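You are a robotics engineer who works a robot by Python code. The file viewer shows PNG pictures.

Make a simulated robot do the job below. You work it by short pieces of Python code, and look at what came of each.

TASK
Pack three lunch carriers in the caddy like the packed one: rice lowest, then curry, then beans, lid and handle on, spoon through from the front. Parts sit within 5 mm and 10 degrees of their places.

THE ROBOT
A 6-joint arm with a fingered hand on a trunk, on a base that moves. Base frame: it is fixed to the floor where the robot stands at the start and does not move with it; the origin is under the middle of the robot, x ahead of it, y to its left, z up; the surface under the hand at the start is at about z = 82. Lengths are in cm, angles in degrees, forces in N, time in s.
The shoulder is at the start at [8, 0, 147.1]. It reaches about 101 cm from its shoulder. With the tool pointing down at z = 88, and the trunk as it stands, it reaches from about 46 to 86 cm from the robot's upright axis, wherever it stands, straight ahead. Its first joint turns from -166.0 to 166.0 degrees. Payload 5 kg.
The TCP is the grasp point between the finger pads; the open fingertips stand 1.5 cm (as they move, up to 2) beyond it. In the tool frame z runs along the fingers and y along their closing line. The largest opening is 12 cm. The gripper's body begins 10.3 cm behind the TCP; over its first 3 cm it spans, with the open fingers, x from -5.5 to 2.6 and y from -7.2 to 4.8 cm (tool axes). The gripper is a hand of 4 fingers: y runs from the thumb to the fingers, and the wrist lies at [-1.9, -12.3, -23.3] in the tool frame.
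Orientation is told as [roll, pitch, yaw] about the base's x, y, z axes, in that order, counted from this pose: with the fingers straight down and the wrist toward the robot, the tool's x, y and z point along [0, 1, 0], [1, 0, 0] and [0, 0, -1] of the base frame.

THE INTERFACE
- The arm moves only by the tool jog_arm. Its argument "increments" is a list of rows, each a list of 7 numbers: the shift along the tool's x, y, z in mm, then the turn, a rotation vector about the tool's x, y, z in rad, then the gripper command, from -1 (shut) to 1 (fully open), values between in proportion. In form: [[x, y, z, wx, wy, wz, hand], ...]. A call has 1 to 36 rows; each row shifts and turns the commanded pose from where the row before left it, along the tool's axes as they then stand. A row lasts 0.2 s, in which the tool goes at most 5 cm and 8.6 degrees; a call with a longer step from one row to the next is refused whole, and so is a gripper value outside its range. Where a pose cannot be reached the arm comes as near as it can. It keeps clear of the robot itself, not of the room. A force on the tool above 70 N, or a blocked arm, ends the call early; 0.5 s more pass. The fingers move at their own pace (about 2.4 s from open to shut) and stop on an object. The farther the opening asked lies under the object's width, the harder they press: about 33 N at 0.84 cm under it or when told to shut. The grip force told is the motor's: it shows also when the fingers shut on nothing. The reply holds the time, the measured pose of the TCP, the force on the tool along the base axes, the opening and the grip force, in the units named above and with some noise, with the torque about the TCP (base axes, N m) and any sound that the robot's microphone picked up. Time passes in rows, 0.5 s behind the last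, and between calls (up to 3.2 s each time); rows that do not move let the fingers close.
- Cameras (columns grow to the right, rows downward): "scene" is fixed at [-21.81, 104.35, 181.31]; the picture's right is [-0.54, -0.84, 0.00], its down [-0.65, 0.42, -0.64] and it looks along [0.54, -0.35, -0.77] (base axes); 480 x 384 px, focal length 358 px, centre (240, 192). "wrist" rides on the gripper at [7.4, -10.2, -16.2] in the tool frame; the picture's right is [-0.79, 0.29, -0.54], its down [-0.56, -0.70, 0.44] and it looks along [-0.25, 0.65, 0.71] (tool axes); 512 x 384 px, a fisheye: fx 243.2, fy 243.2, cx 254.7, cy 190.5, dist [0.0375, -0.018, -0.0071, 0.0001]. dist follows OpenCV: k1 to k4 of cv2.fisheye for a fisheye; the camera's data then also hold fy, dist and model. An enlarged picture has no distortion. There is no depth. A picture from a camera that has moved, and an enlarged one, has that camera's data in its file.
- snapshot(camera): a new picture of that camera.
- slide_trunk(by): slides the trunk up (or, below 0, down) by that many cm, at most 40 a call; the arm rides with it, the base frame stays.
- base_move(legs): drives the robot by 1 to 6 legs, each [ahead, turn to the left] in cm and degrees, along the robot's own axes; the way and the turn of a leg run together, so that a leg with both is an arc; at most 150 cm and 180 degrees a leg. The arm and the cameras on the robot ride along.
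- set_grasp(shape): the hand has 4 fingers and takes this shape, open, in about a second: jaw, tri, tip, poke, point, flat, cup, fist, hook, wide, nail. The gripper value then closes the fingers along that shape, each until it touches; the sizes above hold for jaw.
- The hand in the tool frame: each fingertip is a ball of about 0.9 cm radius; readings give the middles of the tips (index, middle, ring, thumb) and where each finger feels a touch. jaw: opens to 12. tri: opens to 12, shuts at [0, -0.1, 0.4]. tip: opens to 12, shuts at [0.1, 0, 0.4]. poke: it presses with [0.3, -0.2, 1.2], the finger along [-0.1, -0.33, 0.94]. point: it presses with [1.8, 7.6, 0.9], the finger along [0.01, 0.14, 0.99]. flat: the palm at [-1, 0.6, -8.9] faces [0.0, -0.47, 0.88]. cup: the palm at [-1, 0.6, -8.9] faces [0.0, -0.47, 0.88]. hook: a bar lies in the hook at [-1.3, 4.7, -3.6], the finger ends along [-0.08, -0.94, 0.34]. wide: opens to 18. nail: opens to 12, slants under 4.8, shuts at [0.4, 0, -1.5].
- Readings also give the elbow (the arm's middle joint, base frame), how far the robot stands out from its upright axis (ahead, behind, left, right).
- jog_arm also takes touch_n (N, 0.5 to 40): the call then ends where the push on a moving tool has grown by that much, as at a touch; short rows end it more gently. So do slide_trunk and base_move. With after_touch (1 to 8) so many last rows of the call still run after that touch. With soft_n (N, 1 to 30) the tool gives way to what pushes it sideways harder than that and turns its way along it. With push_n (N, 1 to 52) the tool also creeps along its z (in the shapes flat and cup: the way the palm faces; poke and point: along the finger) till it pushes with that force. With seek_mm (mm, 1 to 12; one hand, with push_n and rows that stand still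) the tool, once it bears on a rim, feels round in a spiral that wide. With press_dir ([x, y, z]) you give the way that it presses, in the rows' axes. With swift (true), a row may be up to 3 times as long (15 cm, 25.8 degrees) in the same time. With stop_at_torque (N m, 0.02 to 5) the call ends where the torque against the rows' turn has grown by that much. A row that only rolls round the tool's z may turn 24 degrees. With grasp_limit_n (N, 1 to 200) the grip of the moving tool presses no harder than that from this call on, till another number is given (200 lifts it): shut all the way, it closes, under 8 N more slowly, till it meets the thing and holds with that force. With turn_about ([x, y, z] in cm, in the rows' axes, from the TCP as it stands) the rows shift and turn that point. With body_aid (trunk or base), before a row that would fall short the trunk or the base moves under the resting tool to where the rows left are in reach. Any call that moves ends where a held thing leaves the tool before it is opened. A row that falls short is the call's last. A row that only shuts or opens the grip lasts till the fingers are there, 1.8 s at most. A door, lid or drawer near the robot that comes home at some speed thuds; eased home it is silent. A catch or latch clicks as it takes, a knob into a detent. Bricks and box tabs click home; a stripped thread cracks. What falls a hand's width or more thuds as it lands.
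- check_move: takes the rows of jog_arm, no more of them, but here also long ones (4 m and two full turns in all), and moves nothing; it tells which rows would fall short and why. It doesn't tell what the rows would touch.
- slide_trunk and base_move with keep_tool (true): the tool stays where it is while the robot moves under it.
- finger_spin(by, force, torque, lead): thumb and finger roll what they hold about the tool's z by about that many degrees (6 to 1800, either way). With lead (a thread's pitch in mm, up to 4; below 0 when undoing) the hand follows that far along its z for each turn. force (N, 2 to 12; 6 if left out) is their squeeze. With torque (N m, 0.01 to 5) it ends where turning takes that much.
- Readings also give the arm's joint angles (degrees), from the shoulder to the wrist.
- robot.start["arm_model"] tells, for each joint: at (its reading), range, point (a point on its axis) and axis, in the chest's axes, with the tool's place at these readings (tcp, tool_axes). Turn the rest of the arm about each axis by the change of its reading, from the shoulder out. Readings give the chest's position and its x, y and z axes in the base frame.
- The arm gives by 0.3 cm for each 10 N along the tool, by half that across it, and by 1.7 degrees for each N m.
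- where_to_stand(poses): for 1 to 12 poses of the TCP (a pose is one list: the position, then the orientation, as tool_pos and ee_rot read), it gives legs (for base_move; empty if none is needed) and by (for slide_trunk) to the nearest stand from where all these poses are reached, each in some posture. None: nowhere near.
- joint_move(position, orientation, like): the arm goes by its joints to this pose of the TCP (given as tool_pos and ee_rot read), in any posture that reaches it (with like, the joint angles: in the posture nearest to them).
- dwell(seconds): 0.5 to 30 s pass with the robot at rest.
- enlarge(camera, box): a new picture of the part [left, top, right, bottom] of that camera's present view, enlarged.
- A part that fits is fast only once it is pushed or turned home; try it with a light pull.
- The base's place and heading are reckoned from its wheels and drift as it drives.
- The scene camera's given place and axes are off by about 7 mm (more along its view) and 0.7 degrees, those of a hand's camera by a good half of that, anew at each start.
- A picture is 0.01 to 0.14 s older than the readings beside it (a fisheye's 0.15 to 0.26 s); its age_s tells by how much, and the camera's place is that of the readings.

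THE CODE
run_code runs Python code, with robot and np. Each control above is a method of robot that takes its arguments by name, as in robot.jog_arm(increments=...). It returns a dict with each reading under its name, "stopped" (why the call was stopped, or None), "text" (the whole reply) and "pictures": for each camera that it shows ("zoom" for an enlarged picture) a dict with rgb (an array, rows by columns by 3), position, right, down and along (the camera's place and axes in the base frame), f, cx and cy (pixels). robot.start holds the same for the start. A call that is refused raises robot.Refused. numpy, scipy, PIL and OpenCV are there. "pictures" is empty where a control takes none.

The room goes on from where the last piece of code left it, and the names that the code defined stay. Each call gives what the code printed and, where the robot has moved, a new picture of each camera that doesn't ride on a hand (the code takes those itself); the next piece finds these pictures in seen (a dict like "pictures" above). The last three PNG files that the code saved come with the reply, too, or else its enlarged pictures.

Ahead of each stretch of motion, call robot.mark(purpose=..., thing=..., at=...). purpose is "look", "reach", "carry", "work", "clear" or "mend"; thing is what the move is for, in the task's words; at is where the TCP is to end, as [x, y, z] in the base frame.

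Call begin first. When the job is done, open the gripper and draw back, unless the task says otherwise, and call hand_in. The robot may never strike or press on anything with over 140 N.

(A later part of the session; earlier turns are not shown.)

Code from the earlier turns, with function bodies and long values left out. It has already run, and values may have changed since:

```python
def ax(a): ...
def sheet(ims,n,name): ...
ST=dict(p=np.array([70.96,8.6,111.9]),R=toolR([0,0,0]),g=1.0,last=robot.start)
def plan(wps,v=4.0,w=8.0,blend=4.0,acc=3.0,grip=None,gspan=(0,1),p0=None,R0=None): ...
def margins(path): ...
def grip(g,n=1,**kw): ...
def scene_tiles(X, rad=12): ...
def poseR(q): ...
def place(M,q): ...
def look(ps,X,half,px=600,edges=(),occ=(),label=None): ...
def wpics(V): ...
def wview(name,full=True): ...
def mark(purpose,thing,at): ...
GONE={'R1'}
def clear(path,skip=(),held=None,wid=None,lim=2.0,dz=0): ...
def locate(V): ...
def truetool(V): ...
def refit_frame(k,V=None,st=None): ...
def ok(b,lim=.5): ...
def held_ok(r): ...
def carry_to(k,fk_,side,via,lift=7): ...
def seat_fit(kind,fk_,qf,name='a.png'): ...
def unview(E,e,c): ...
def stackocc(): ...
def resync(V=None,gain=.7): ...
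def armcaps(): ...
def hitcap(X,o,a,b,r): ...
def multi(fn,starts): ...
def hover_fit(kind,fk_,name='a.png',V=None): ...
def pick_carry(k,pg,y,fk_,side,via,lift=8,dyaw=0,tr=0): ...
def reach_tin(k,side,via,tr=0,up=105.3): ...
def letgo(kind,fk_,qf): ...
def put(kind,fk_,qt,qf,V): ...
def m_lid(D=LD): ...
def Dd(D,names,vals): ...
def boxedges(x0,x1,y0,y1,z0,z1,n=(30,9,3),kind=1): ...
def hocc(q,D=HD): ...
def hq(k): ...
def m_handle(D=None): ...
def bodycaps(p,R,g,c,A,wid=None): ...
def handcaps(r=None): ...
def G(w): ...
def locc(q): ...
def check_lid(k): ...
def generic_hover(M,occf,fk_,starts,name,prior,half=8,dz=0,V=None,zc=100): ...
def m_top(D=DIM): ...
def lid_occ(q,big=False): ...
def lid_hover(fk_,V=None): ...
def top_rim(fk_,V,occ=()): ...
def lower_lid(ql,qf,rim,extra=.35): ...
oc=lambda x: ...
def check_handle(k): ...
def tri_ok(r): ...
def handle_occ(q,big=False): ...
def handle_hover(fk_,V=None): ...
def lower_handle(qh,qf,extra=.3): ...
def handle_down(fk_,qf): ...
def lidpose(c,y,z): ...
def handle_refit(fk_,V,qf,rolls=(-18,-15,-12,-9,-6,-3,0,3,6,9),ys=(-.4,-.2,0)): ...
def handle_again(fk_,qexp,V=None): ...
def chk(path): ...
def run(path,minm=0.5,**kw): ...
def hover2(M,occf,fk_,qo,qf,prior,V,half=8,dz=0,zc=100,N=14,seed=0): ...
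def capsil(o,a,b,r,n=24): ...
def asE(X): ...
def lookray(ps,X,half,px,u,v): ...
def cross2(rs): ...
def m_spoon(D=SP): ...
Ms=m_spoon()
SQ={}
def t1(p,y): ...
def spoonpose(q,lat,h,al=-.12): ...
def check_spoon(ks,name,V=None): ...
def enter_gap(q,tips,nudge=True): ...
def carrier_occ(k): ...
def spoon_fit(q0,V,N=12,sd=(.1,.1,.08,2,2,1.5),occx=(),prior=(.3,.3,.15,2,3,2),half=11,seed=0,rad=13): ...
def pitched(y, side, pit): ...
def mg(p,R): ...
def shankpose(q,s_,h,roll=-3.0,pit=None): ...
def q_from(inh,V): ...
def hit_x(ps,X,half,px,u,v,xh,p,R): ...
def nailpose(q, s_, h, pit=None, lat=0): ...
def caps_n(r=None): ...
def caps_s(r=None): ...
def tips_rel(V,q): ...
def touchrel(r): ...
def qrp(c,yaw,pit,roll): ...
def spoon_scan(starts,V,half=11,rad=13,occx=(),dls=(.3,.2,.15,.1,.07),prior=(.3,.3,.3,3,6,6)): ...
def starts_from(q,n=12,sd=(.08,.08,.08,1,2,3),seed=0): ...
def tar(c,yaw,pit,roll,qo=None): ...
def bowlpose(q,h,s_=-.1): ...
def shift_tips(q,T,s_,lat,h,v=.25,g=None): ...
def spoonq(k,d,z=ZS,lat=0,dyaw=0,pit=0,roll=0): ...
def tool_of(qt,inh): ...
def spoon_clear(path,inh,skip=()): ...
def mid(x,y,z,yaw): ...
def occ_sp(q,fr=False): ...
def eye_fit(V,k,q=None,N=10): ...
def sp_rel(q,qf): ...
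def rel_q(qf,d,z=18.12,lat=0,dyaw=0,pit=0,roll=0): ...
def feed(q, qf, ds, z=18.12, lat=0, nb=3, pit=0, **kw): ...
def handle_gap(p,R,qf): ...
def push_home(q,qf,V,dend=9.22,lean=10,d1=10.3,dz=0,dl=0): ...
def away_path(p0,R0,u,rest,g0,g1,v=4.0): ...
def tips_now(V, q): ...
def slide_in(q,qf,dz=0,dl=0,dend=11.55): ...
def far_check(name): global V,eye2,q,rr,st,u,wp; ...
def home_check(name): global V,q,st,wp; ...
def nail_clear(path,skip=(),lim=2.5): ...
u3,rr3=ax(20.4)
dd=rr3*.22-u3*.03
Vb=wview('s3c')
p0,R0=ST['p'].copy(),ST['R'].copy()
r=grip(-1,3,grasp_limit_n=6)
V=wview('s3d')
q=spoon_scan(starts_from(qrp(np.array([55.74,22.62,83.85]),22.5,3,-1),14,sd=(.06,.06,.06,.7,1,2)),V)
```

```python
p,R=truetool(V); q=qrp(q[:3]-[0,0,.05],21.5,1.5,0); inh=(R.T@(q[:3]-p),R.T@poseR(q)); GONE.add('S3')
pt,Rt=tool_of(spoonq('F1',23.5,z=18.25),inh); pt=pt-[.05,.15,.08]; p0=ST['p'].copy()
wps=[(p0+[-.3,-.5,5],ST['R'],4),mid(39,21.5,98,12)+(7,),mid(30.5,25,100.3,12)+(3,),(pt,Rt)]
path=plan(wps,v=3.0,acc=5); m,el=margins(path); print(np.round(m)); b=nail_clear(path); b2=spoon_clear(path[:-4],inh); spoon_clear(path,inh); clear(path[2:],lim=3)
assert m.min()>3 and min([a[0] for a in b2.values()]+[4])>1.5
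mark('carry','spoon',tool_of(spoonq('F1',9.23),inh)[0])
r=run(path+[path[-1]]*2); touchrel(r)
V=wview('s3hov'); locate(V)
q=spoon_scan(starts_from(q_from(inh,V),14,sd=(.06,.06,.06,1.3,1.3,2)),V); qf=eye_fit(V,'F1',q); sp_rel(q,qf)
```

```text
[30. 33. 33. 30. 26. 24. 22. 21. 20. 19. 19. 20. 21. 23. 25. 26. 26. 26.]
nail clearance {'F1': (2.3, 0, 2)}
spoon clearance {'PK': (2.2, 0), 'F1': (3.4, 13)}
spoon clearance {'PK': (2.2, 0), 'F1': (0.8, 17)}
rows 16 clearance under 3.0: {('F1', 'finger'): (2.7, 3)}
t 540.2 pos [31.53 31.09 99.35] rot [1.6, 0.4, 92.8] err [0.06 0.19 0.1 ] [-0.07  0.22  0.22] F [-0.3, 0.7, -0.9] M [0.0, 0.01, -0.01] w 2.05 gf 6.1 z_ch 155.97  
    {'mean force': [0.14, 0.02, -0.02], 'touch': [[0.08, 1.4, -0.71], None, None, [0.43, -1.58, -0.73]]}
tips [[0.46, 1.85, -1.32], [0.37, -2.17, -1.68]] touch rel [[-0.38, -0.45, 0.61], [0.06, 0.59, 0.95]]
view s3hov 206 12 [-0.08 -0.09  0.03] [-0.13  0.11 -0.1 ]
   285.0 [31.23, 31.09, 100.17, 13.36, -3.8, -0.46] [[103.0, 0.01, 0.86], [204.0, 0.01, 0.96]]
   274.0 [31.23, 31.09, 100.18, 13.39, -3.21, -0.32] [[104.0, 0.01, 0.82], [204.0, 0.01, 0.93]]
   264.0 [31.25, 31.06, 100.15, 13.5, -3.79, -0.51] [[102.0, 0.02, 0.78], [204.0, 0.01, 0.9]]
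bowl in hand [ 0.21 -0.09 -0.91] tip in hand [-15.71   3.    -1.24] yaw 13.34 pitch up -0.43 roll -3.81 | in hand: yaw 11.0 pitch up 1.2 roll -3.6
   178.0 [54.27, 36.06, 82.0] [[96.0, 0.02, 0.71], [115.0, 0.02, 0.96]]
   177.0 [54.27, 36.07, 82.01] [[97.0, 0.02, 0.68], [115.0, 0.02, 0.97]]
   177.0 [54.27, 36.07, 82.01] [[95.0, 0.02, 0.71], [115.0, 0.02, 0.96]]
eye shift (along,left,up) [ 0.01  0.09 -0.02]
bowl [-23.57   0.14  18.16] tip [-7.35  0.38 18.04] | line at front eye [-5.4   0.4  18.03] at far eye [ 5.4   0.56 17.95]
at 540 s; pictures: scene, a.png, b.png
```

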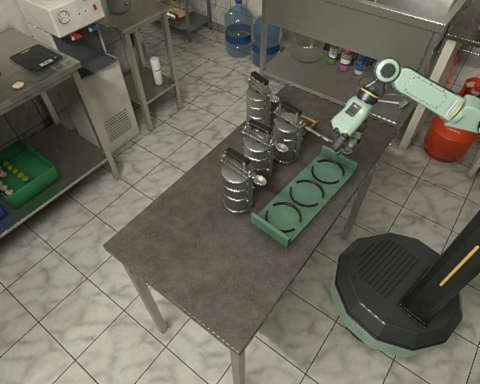

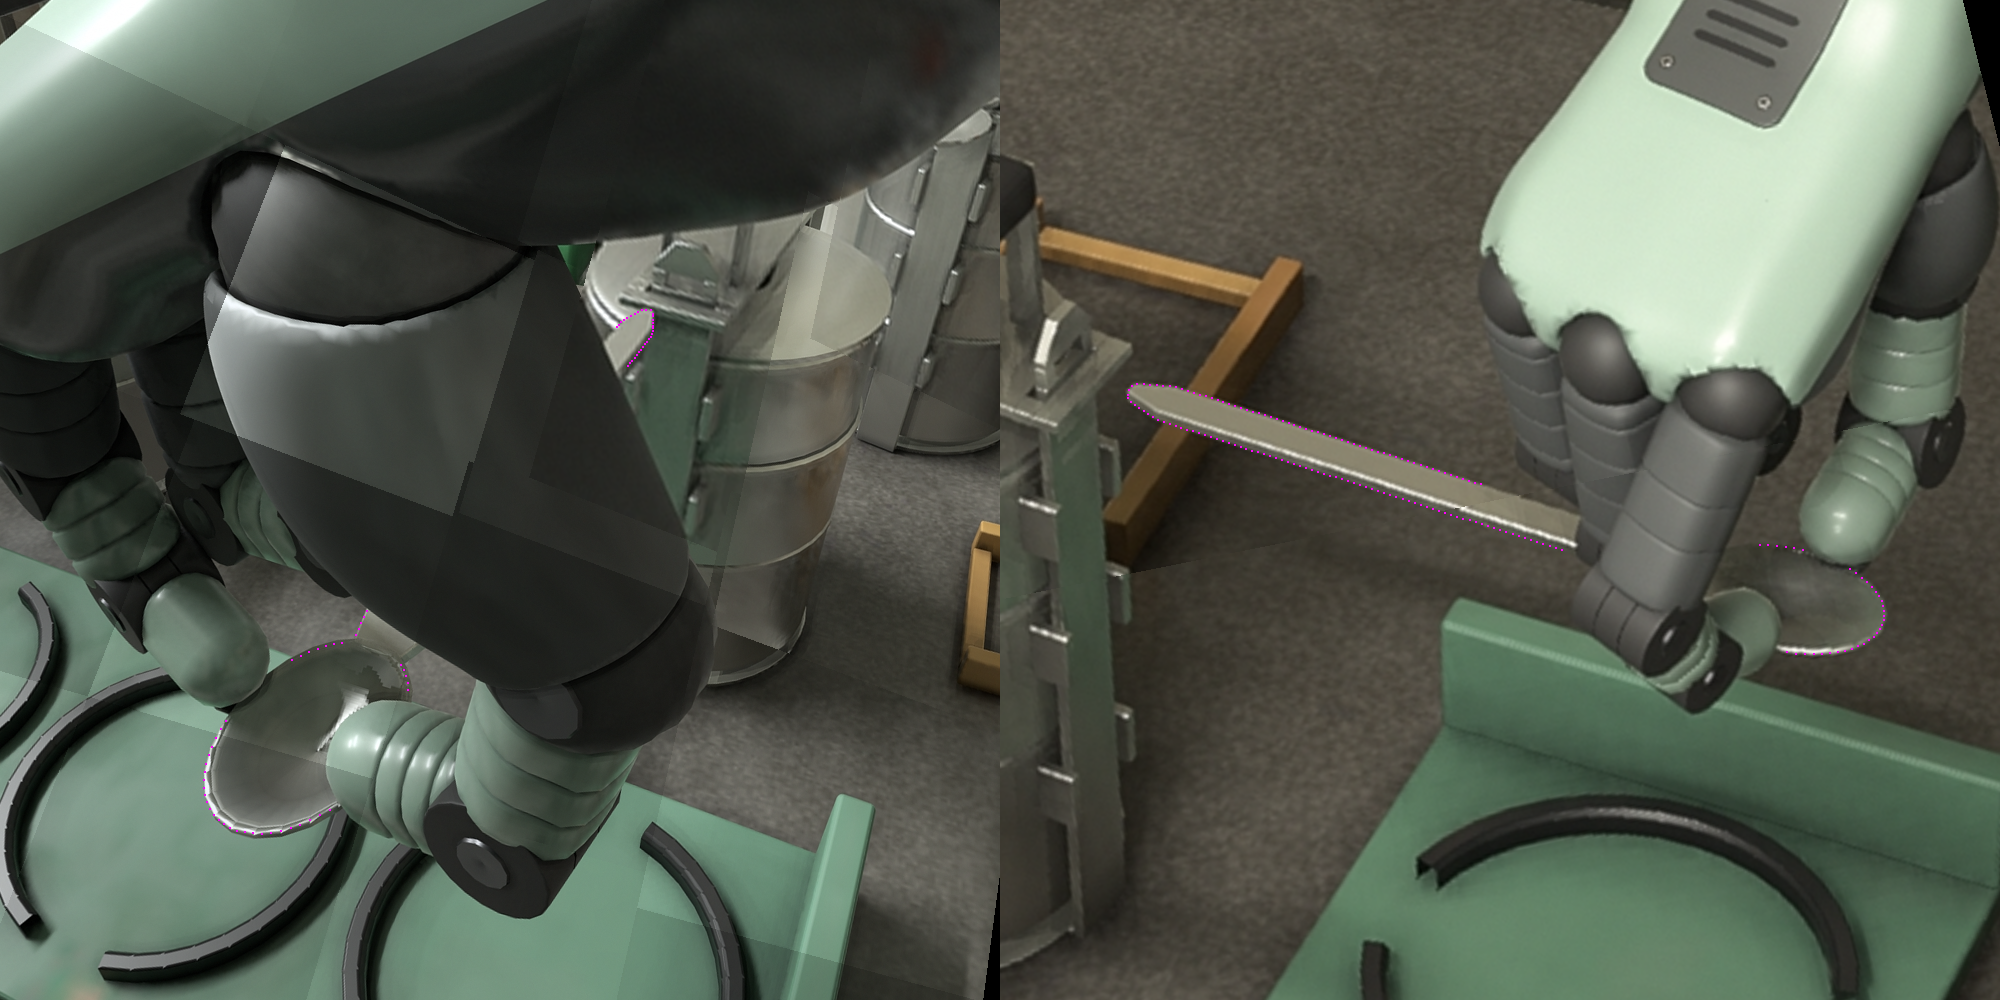

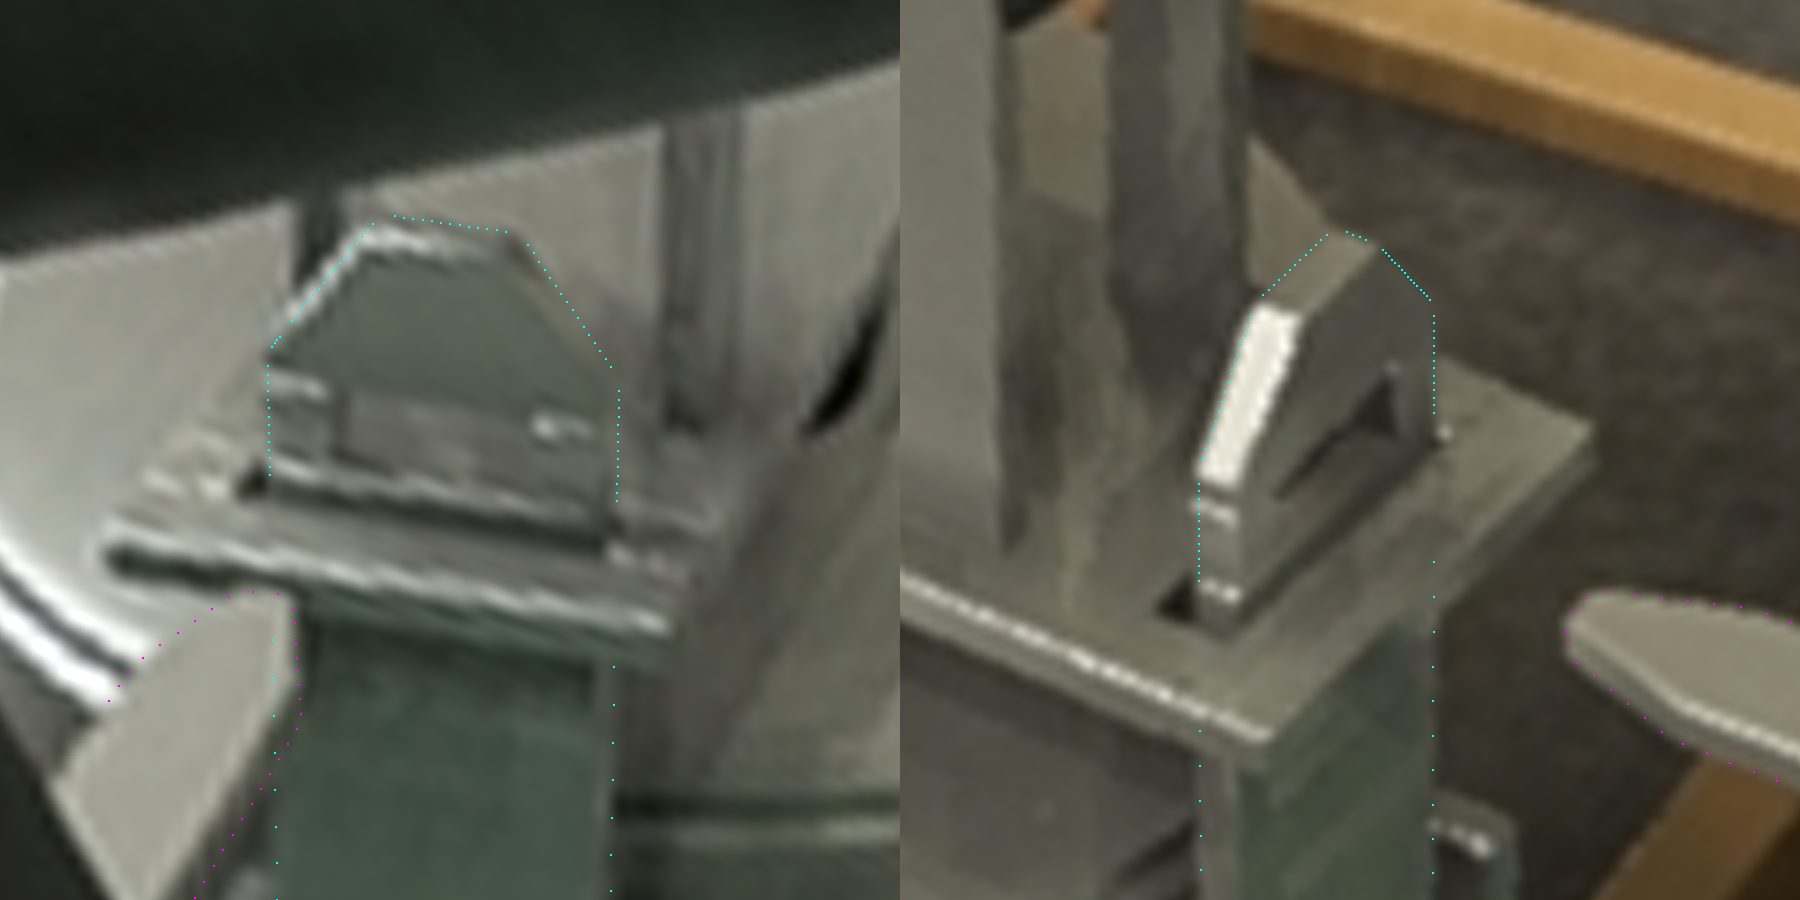

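```python
p,R=truetool(V); inh=(R.T@(q[:3]-p),R.T@poseR(q))
q2=qrp(q[:3],13.34,-.43,-2.0)
path=feed(q2,qf,[23.35,22.95,22.5,22.2],z=18.12,nb=2); path+=[path[-1]]*2
mark('work','spoon',path[-1][0]+ax(qf[3])[0]*13)
r=run(path,touch_n=2); touchrel(r)
V=wview('s3hov2'); locate(V)
q=spoon_scan(starts_from(q_from(inh,V),10,sd=(.05,.05,.05,.4,.5,2)),V); qf=eye_fit(V,'F1',q); sp_rel(q,qf)
```

```text
t 541.6 pos [33.02 31.26 99.37] rot [1.2, -1.7, 91.7] err [0.18 0.17 0.17] [ 0.   -0.15 -0.05] F [0.3, -0.3, -0.9] M [-0.01, -0.02, 0.01] w 2.12 gf 5.7 z_ch 155.97  
    {'mean force': [-0.4, -0.19, -0.67], 'touch': [[0.06, 1.28, -0.79], None, None, [0.44, -1.6, -0.63]]}
tips [[0.51, 1.93, -1.46], [0.37, -2.17, -1.68]] touch rel [[-0.45, -0.65, 0.67], [0.07, 0.57, 1.05]]
view s3hov2 72 11 [0.04 0.   0.06] [0.09 0.12 0.11]
   262.0 [32.71, 31.18, 100.23, 12.55, 1.21, -0.54] [[110.0, 0.02, 0.77], [182.0, 0.01, 0.97]]
   262.0 [32.71, 31.18, 100.22, 12.54, 1.21, -0.54] [[110.0, 0.02, 0.79], [182.0, 0.01, 0.96]]
   261.0 [32.71, 31.18, 100.23, 12.55, 1.28, -0.53] [[112.0, 0.02, 0.76], [182.0, 0.01, 0.97]]
bowl in hand [ 0.24 -0.16 -0.93] tip in hand [-15.66   3.    -1.41] yaw 12.54 pitch up 0.79 roll 1.06 | in hand: yaw 11.2 pitch up 1.7 roll -0.7
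   166.0 [54.29, 36.06, 81.98] [[89.0, 0.02, 0.79], [102.0, 0.02, 0.94]]
   166.0 [54.28, 36.06, 81.98] [[88.0, 0.02, 0.81], [101.0, 0.02, 0.94]]
   165.0 [54.29, 36.05, 81.98] [[90.0, 0.02, 0.76], [102.0, 0.02, 0.95]]
eye shift (along,left,up) [ 0.03  0.08 -0.05]
bowl [-22.12  -0.09  18.25] tip [-5.9  -0.08 18.47] | line at front eye [-5.4  -0.08 18.48] at far eye [ 5.4  -0.07 18.62]
at 542 s; pictures: scene, a.png, b.png
```

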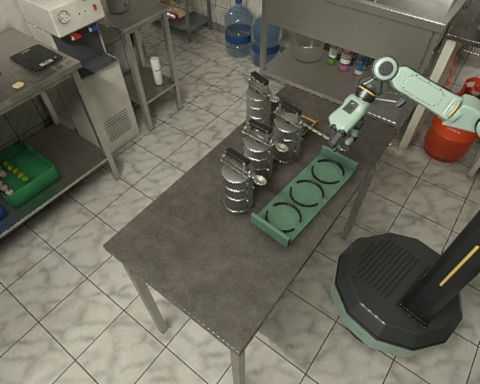

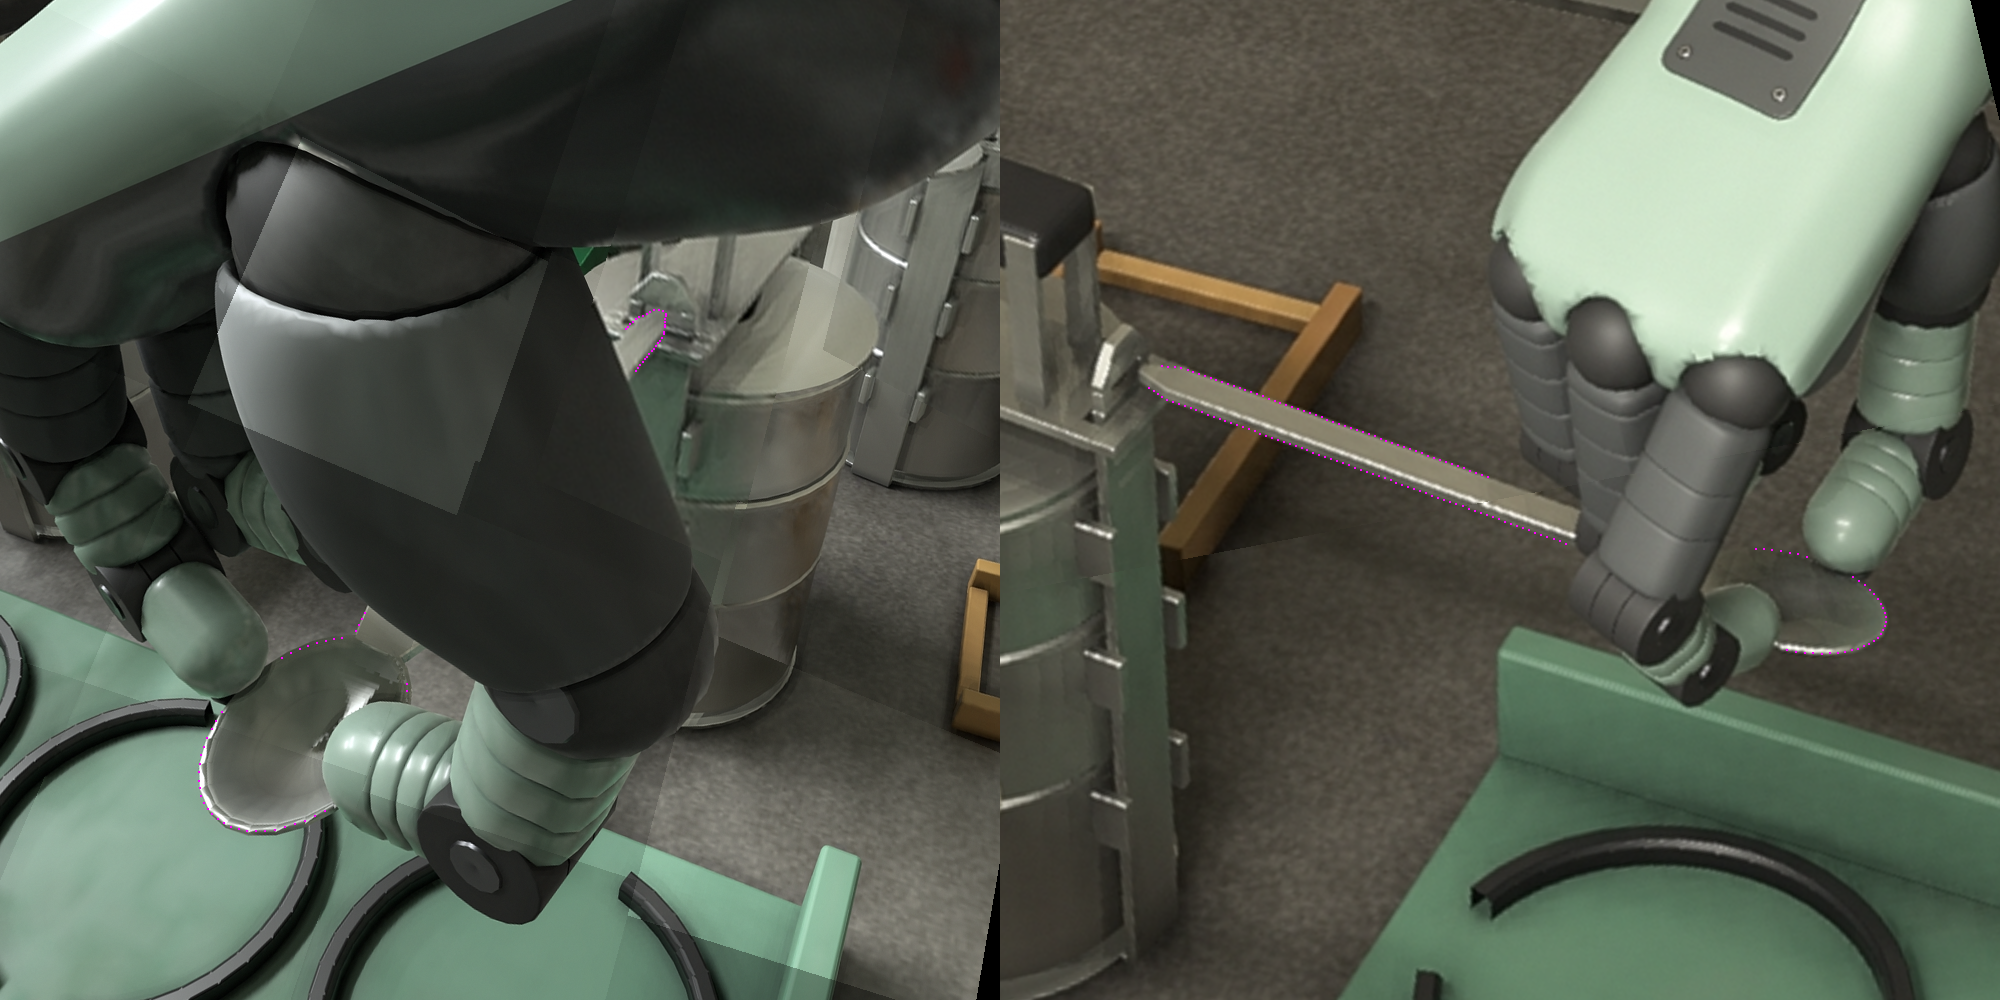

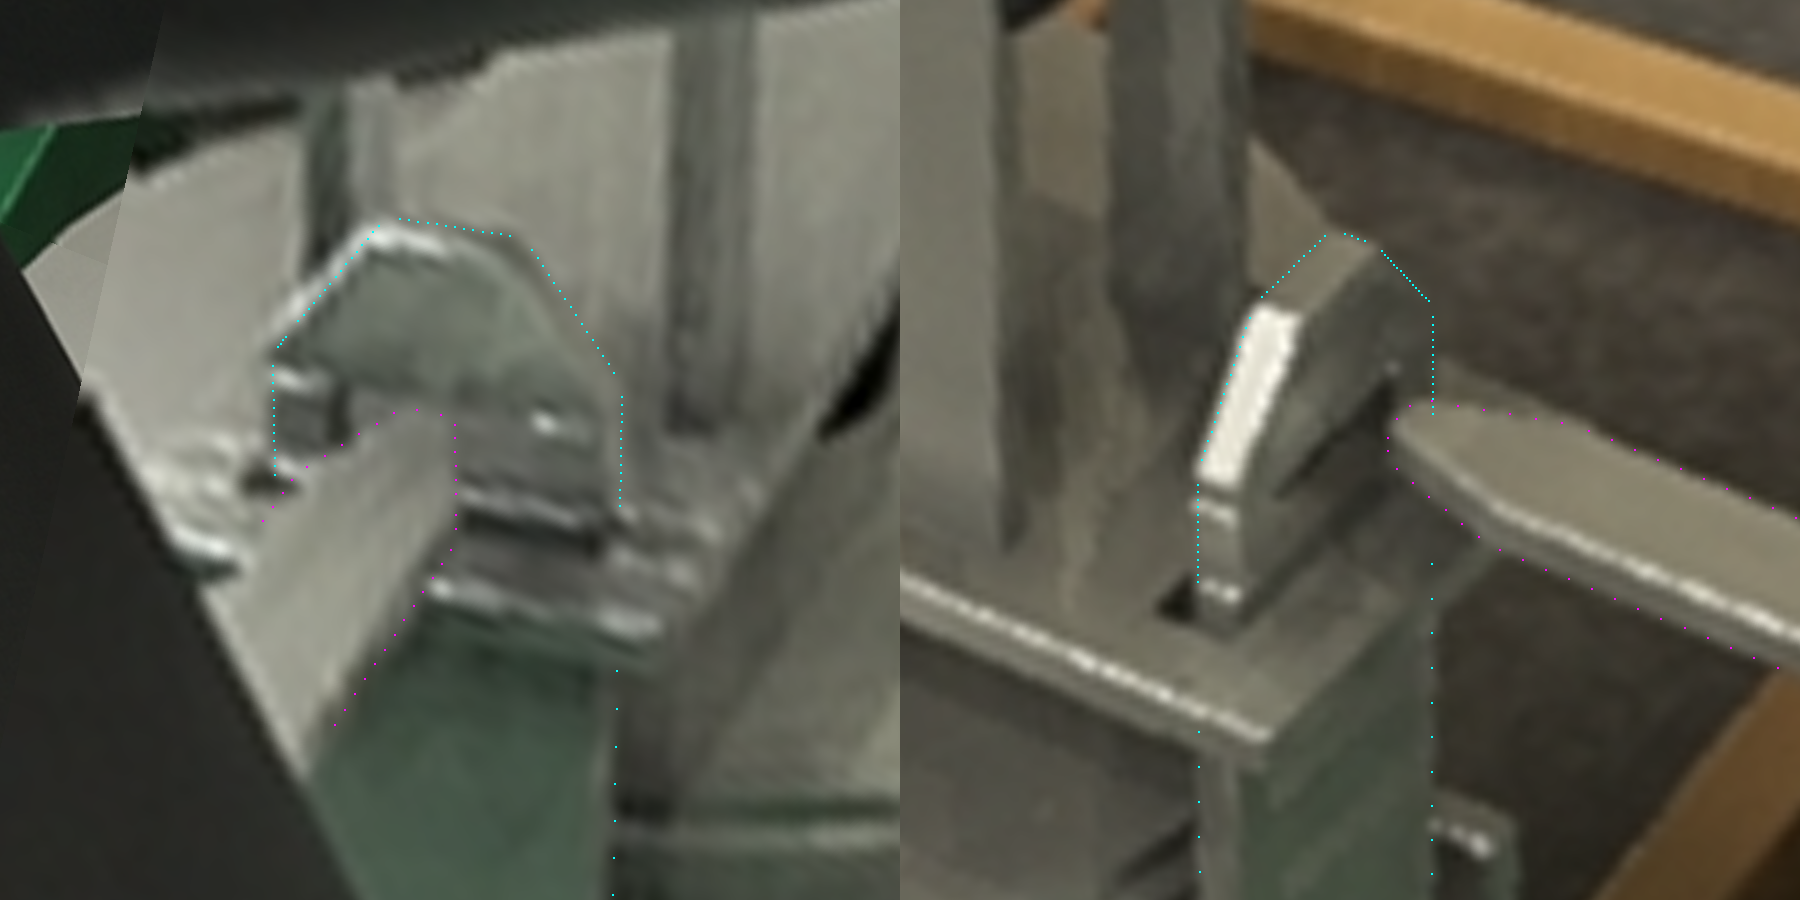

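```python
p,R=truetool(V); inh=(R.T@(q[:3]-p),R.T@poseR(q))
q2=qrp(q[:3],12.54,.75,0)
path=feed(q2,qf,[22.05,21.97],z=18.16,nb=1); path+=[path[-1]]*2
r=run(path,touch_n=2); touchrel(r)
V=wview('s3hov3'); locate(V)
q=spoon_scan(starts_from(q_from(inh,V),10,sd=(.05,.05,.05,.4,.5,2)),V); qf=eye_fit(V,'F1',q); sp_rel(q,qf)
import os; os.remove('a.png')
```

```text
t 542.6 pos [33.09 31.4  99.25] rot [2.0, -1.5, 91.8] err [0.13 0.2  0.13] [-0.05 -0.09  0.11] F [-0.3, -0.2, -0.3] M [0.01, 0.02, 0.0] w 2.12 gf 5.9 z_ch 155.97  
    {'mean force': [0.03, -0.07, -0.45], 'touch': [[0.1, 1.36, -0.85], None, None, [0.54, -1.61, -0.74]]}
tips [[0.51, 1.93, -1.46], [0.37, -2.17, -1.68]] touch rel [[-0.41, -0.57, 0.61], [0.17, 0.56, 0.94]]
view s3hov3 81 12 [ 0.01 -0.04  0.11] [-0.05  0.05  0.03]
   267.0 [32.75, 31.28, 100.07, 12.47, 1.43, 0.32] [[110.0, 0.01, 0.84], [181.0, 0.01, 0.97]]
   266.0 [32.76, 31.28, 100.08, 12.84, 1.48, -0.03] [[105.0, 0.02, 0.87], [182.0, 0.01, 0.96]]
   266.0 [32.78, 31.31, 100.09, 12.37, 0.71, 0.23] [[116.0, 0.02, 0.85], [181.0, 0.01, 0.92]]
bowl in hand [ 0.23 -0.16 -0.92] tip in hand [-15.67   2.99  -1.39] yaw 12.47 pitch up -0.00 roll 1.46 | in hand: yaw 11.2 pitch up 1.7 roll -0.2
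   177.0 [54.28, 36.06, 81.96] [[94.0, 0.02, 0.79], [111.0, 0.02, 0.93]]
   177.0 [54.28, 36.06, 81.96] [[95.0, 0.02, 0.77], [112.0, 0.02, 0.93]]
   176.0 [54.28, 36.06, 81.96] [[94.0, 0.02, 0.77], [112.0, 0.02, 0.93]]
eye shift (along,left,up) [ 0.02  0.08 -0.06]
bowl [-22.05  -0.    18.11] tip [-5.83 -0.02 18.11] | line at front eye [-5.4  -0.02 18.11] at far eye [ 5.4  -0.02 18.11]
at 543 s; pictures: scene, b.png
```

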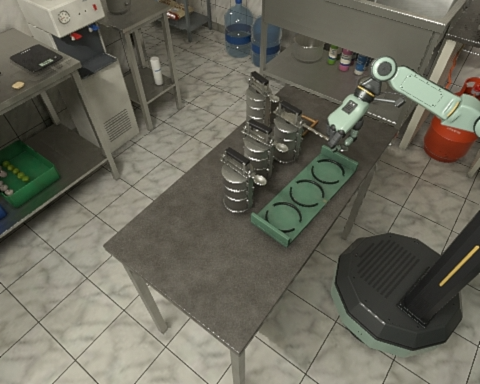

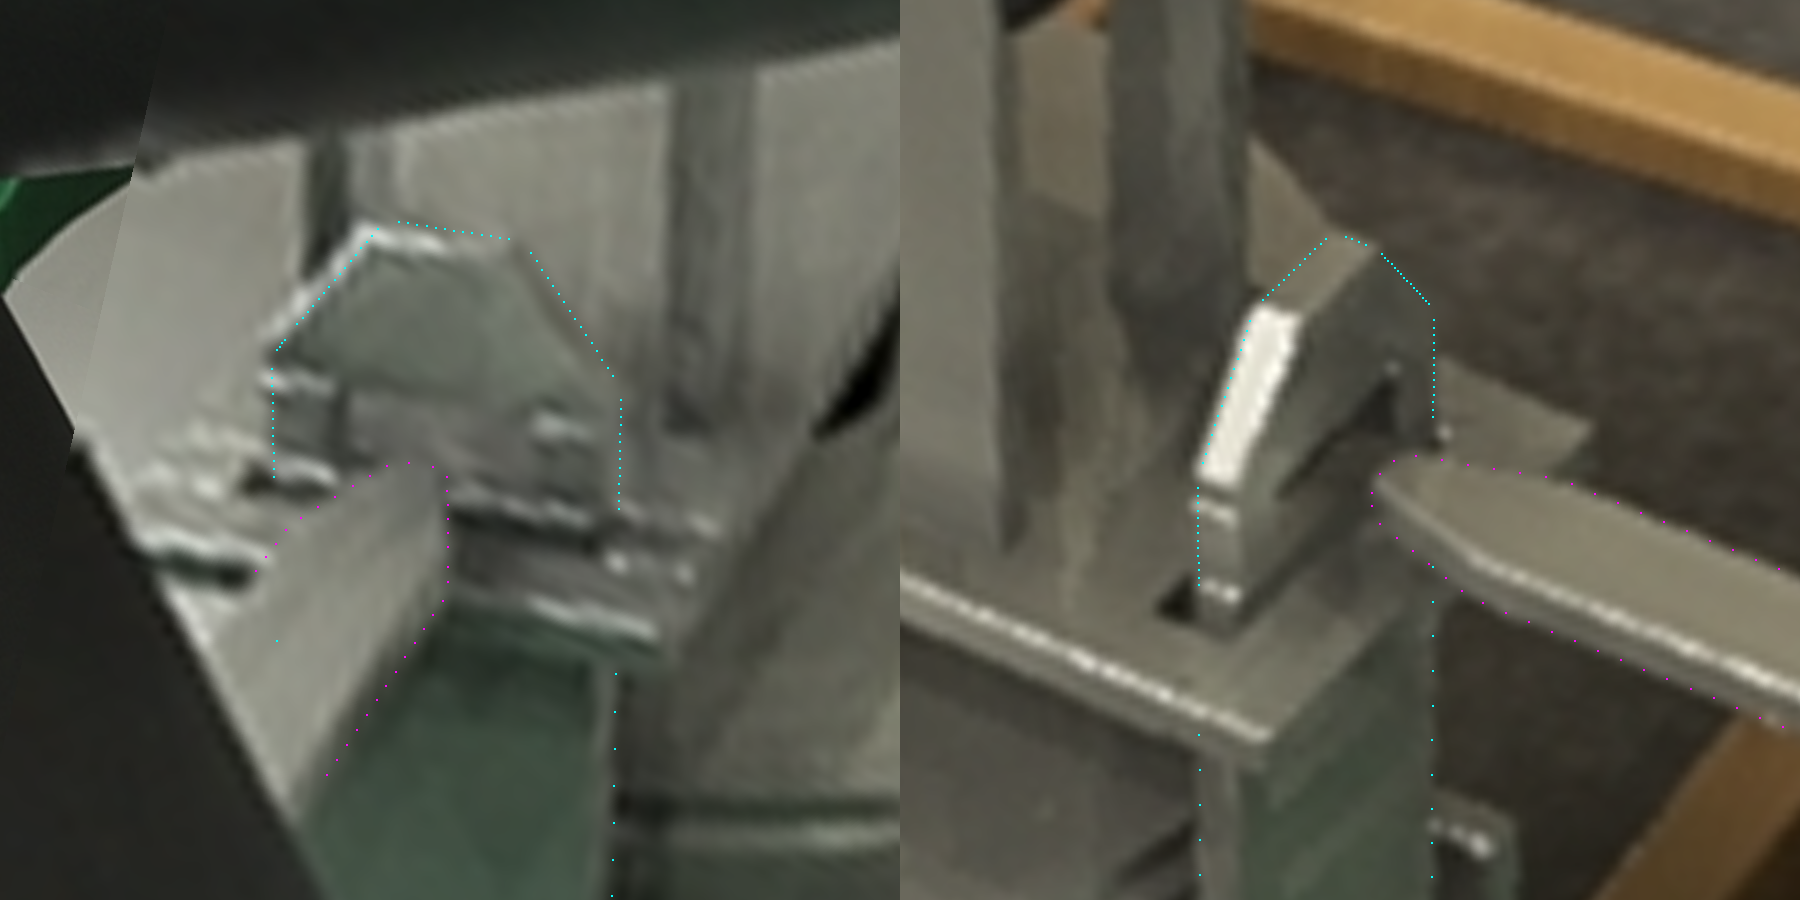

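```python
p,R=truetool(V); inh=(R.T@(q[:3]-p),R.T@poseR(q))
r=run(slide_in(q,qf,dz=.04),touch_n=2); touchrel(r)
far_check('s3in')
```

```text
t 548.2 pos [43.23 33.83 99.21] rot [2.0, -1.5, 91.8] err [0.02 0.35 0.05] [-0.05 -0.09  0.11] F [0.8, -0.3, -0.4] M [-0.02, 0.01, 0.0] w 2.04 gf 5.2 z_ch 155.97  
    {'mean force': [0.24, 0.09, -0.25], 'touch': [[0.08, 1.26, -0.7], None, None, [0.29, -1.57, -0.71]]}
tips [[0.32, 1.94, -1.38], [0.37, -2.17, -1.68]] touch rel [[-0.24, -0.68, 0.68], [-0.08, 0.6, 0.97]]
view s3in 134 7 [0.07 0.   0.01] [ 0.09  0.16 -0.19]
bowl [-11.55   0.13  18.21] tip [ 4.67  0.12 18.21] | line at front eye [-5.4   0.12 18.21] at far eye [ 5.4   0.12 18.21]
at 548 s; pictures: scene, a.png
```

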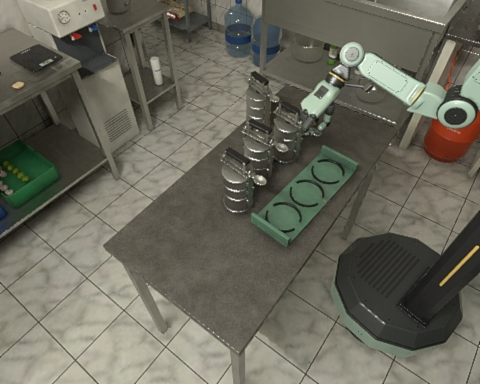

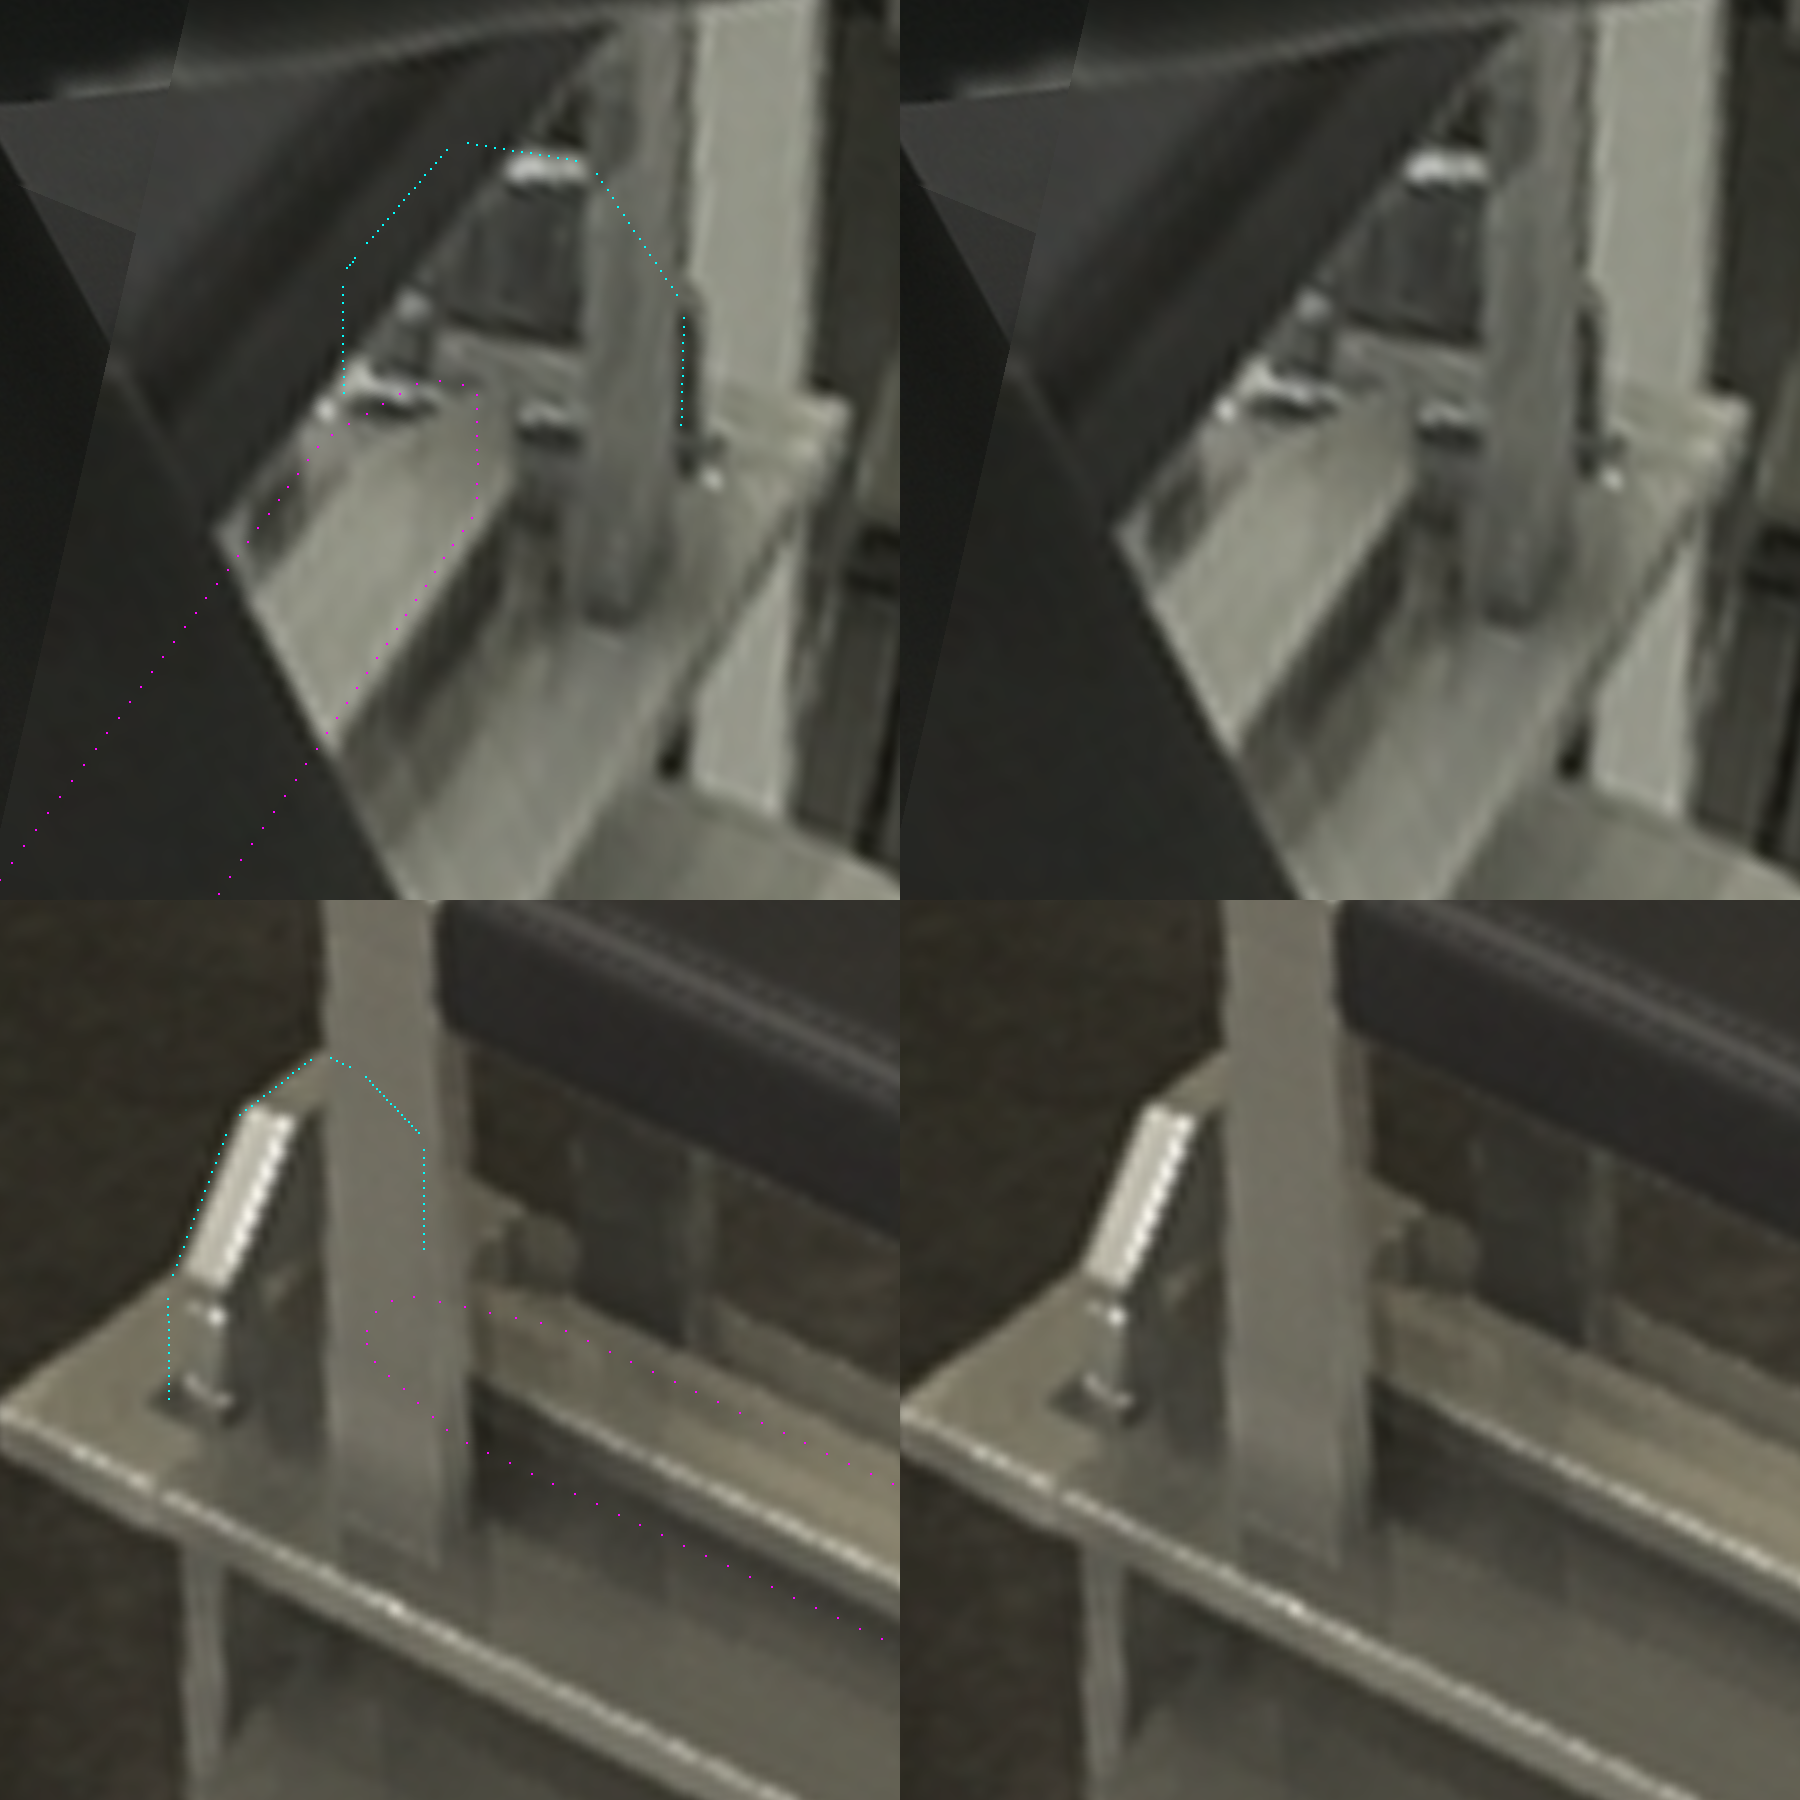

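```python
path=push_home(q,qf,V,lean=9,dz=0); print(np.round(margins(path)[0]))
r=run(path,touch_n=2.5); touchrel(r)
home_check('s3home')
```

```text
[25. 25. 25. 25. 25. 25. 25. 26. 27. 29. 30. 31. 32. 32. 32.]
t 551.4 pos [45.69 34.24 99.42] rot [-6.7, -3.4, 92.2] err [0.07 0.22 0.22] [0.1  0.05 0.14] F [-1.7, -0.4, -1.5] M [-0.01, 0.05, 0.02] w 2.04 gf 6.3 z_ch 155.97  
    {'mean force': [-1.26, -0.52, -0.21], 'touch': [[0.08, 1.26, -0.73], None, None, [0.23, -1.54, -0.68]]}
tips [[0.32, 1.94, -1.38], [0.37, -2.17, -1.68]] touch rel [[-0.24, -0.68, 0.65], [-0.14, 0.63, 1.0]]
view s3home 150 5 [-0.   -0.1   0.14] [ 0.14  0.03 -0.06]
at 551 s; pictures: scene, a.png
```

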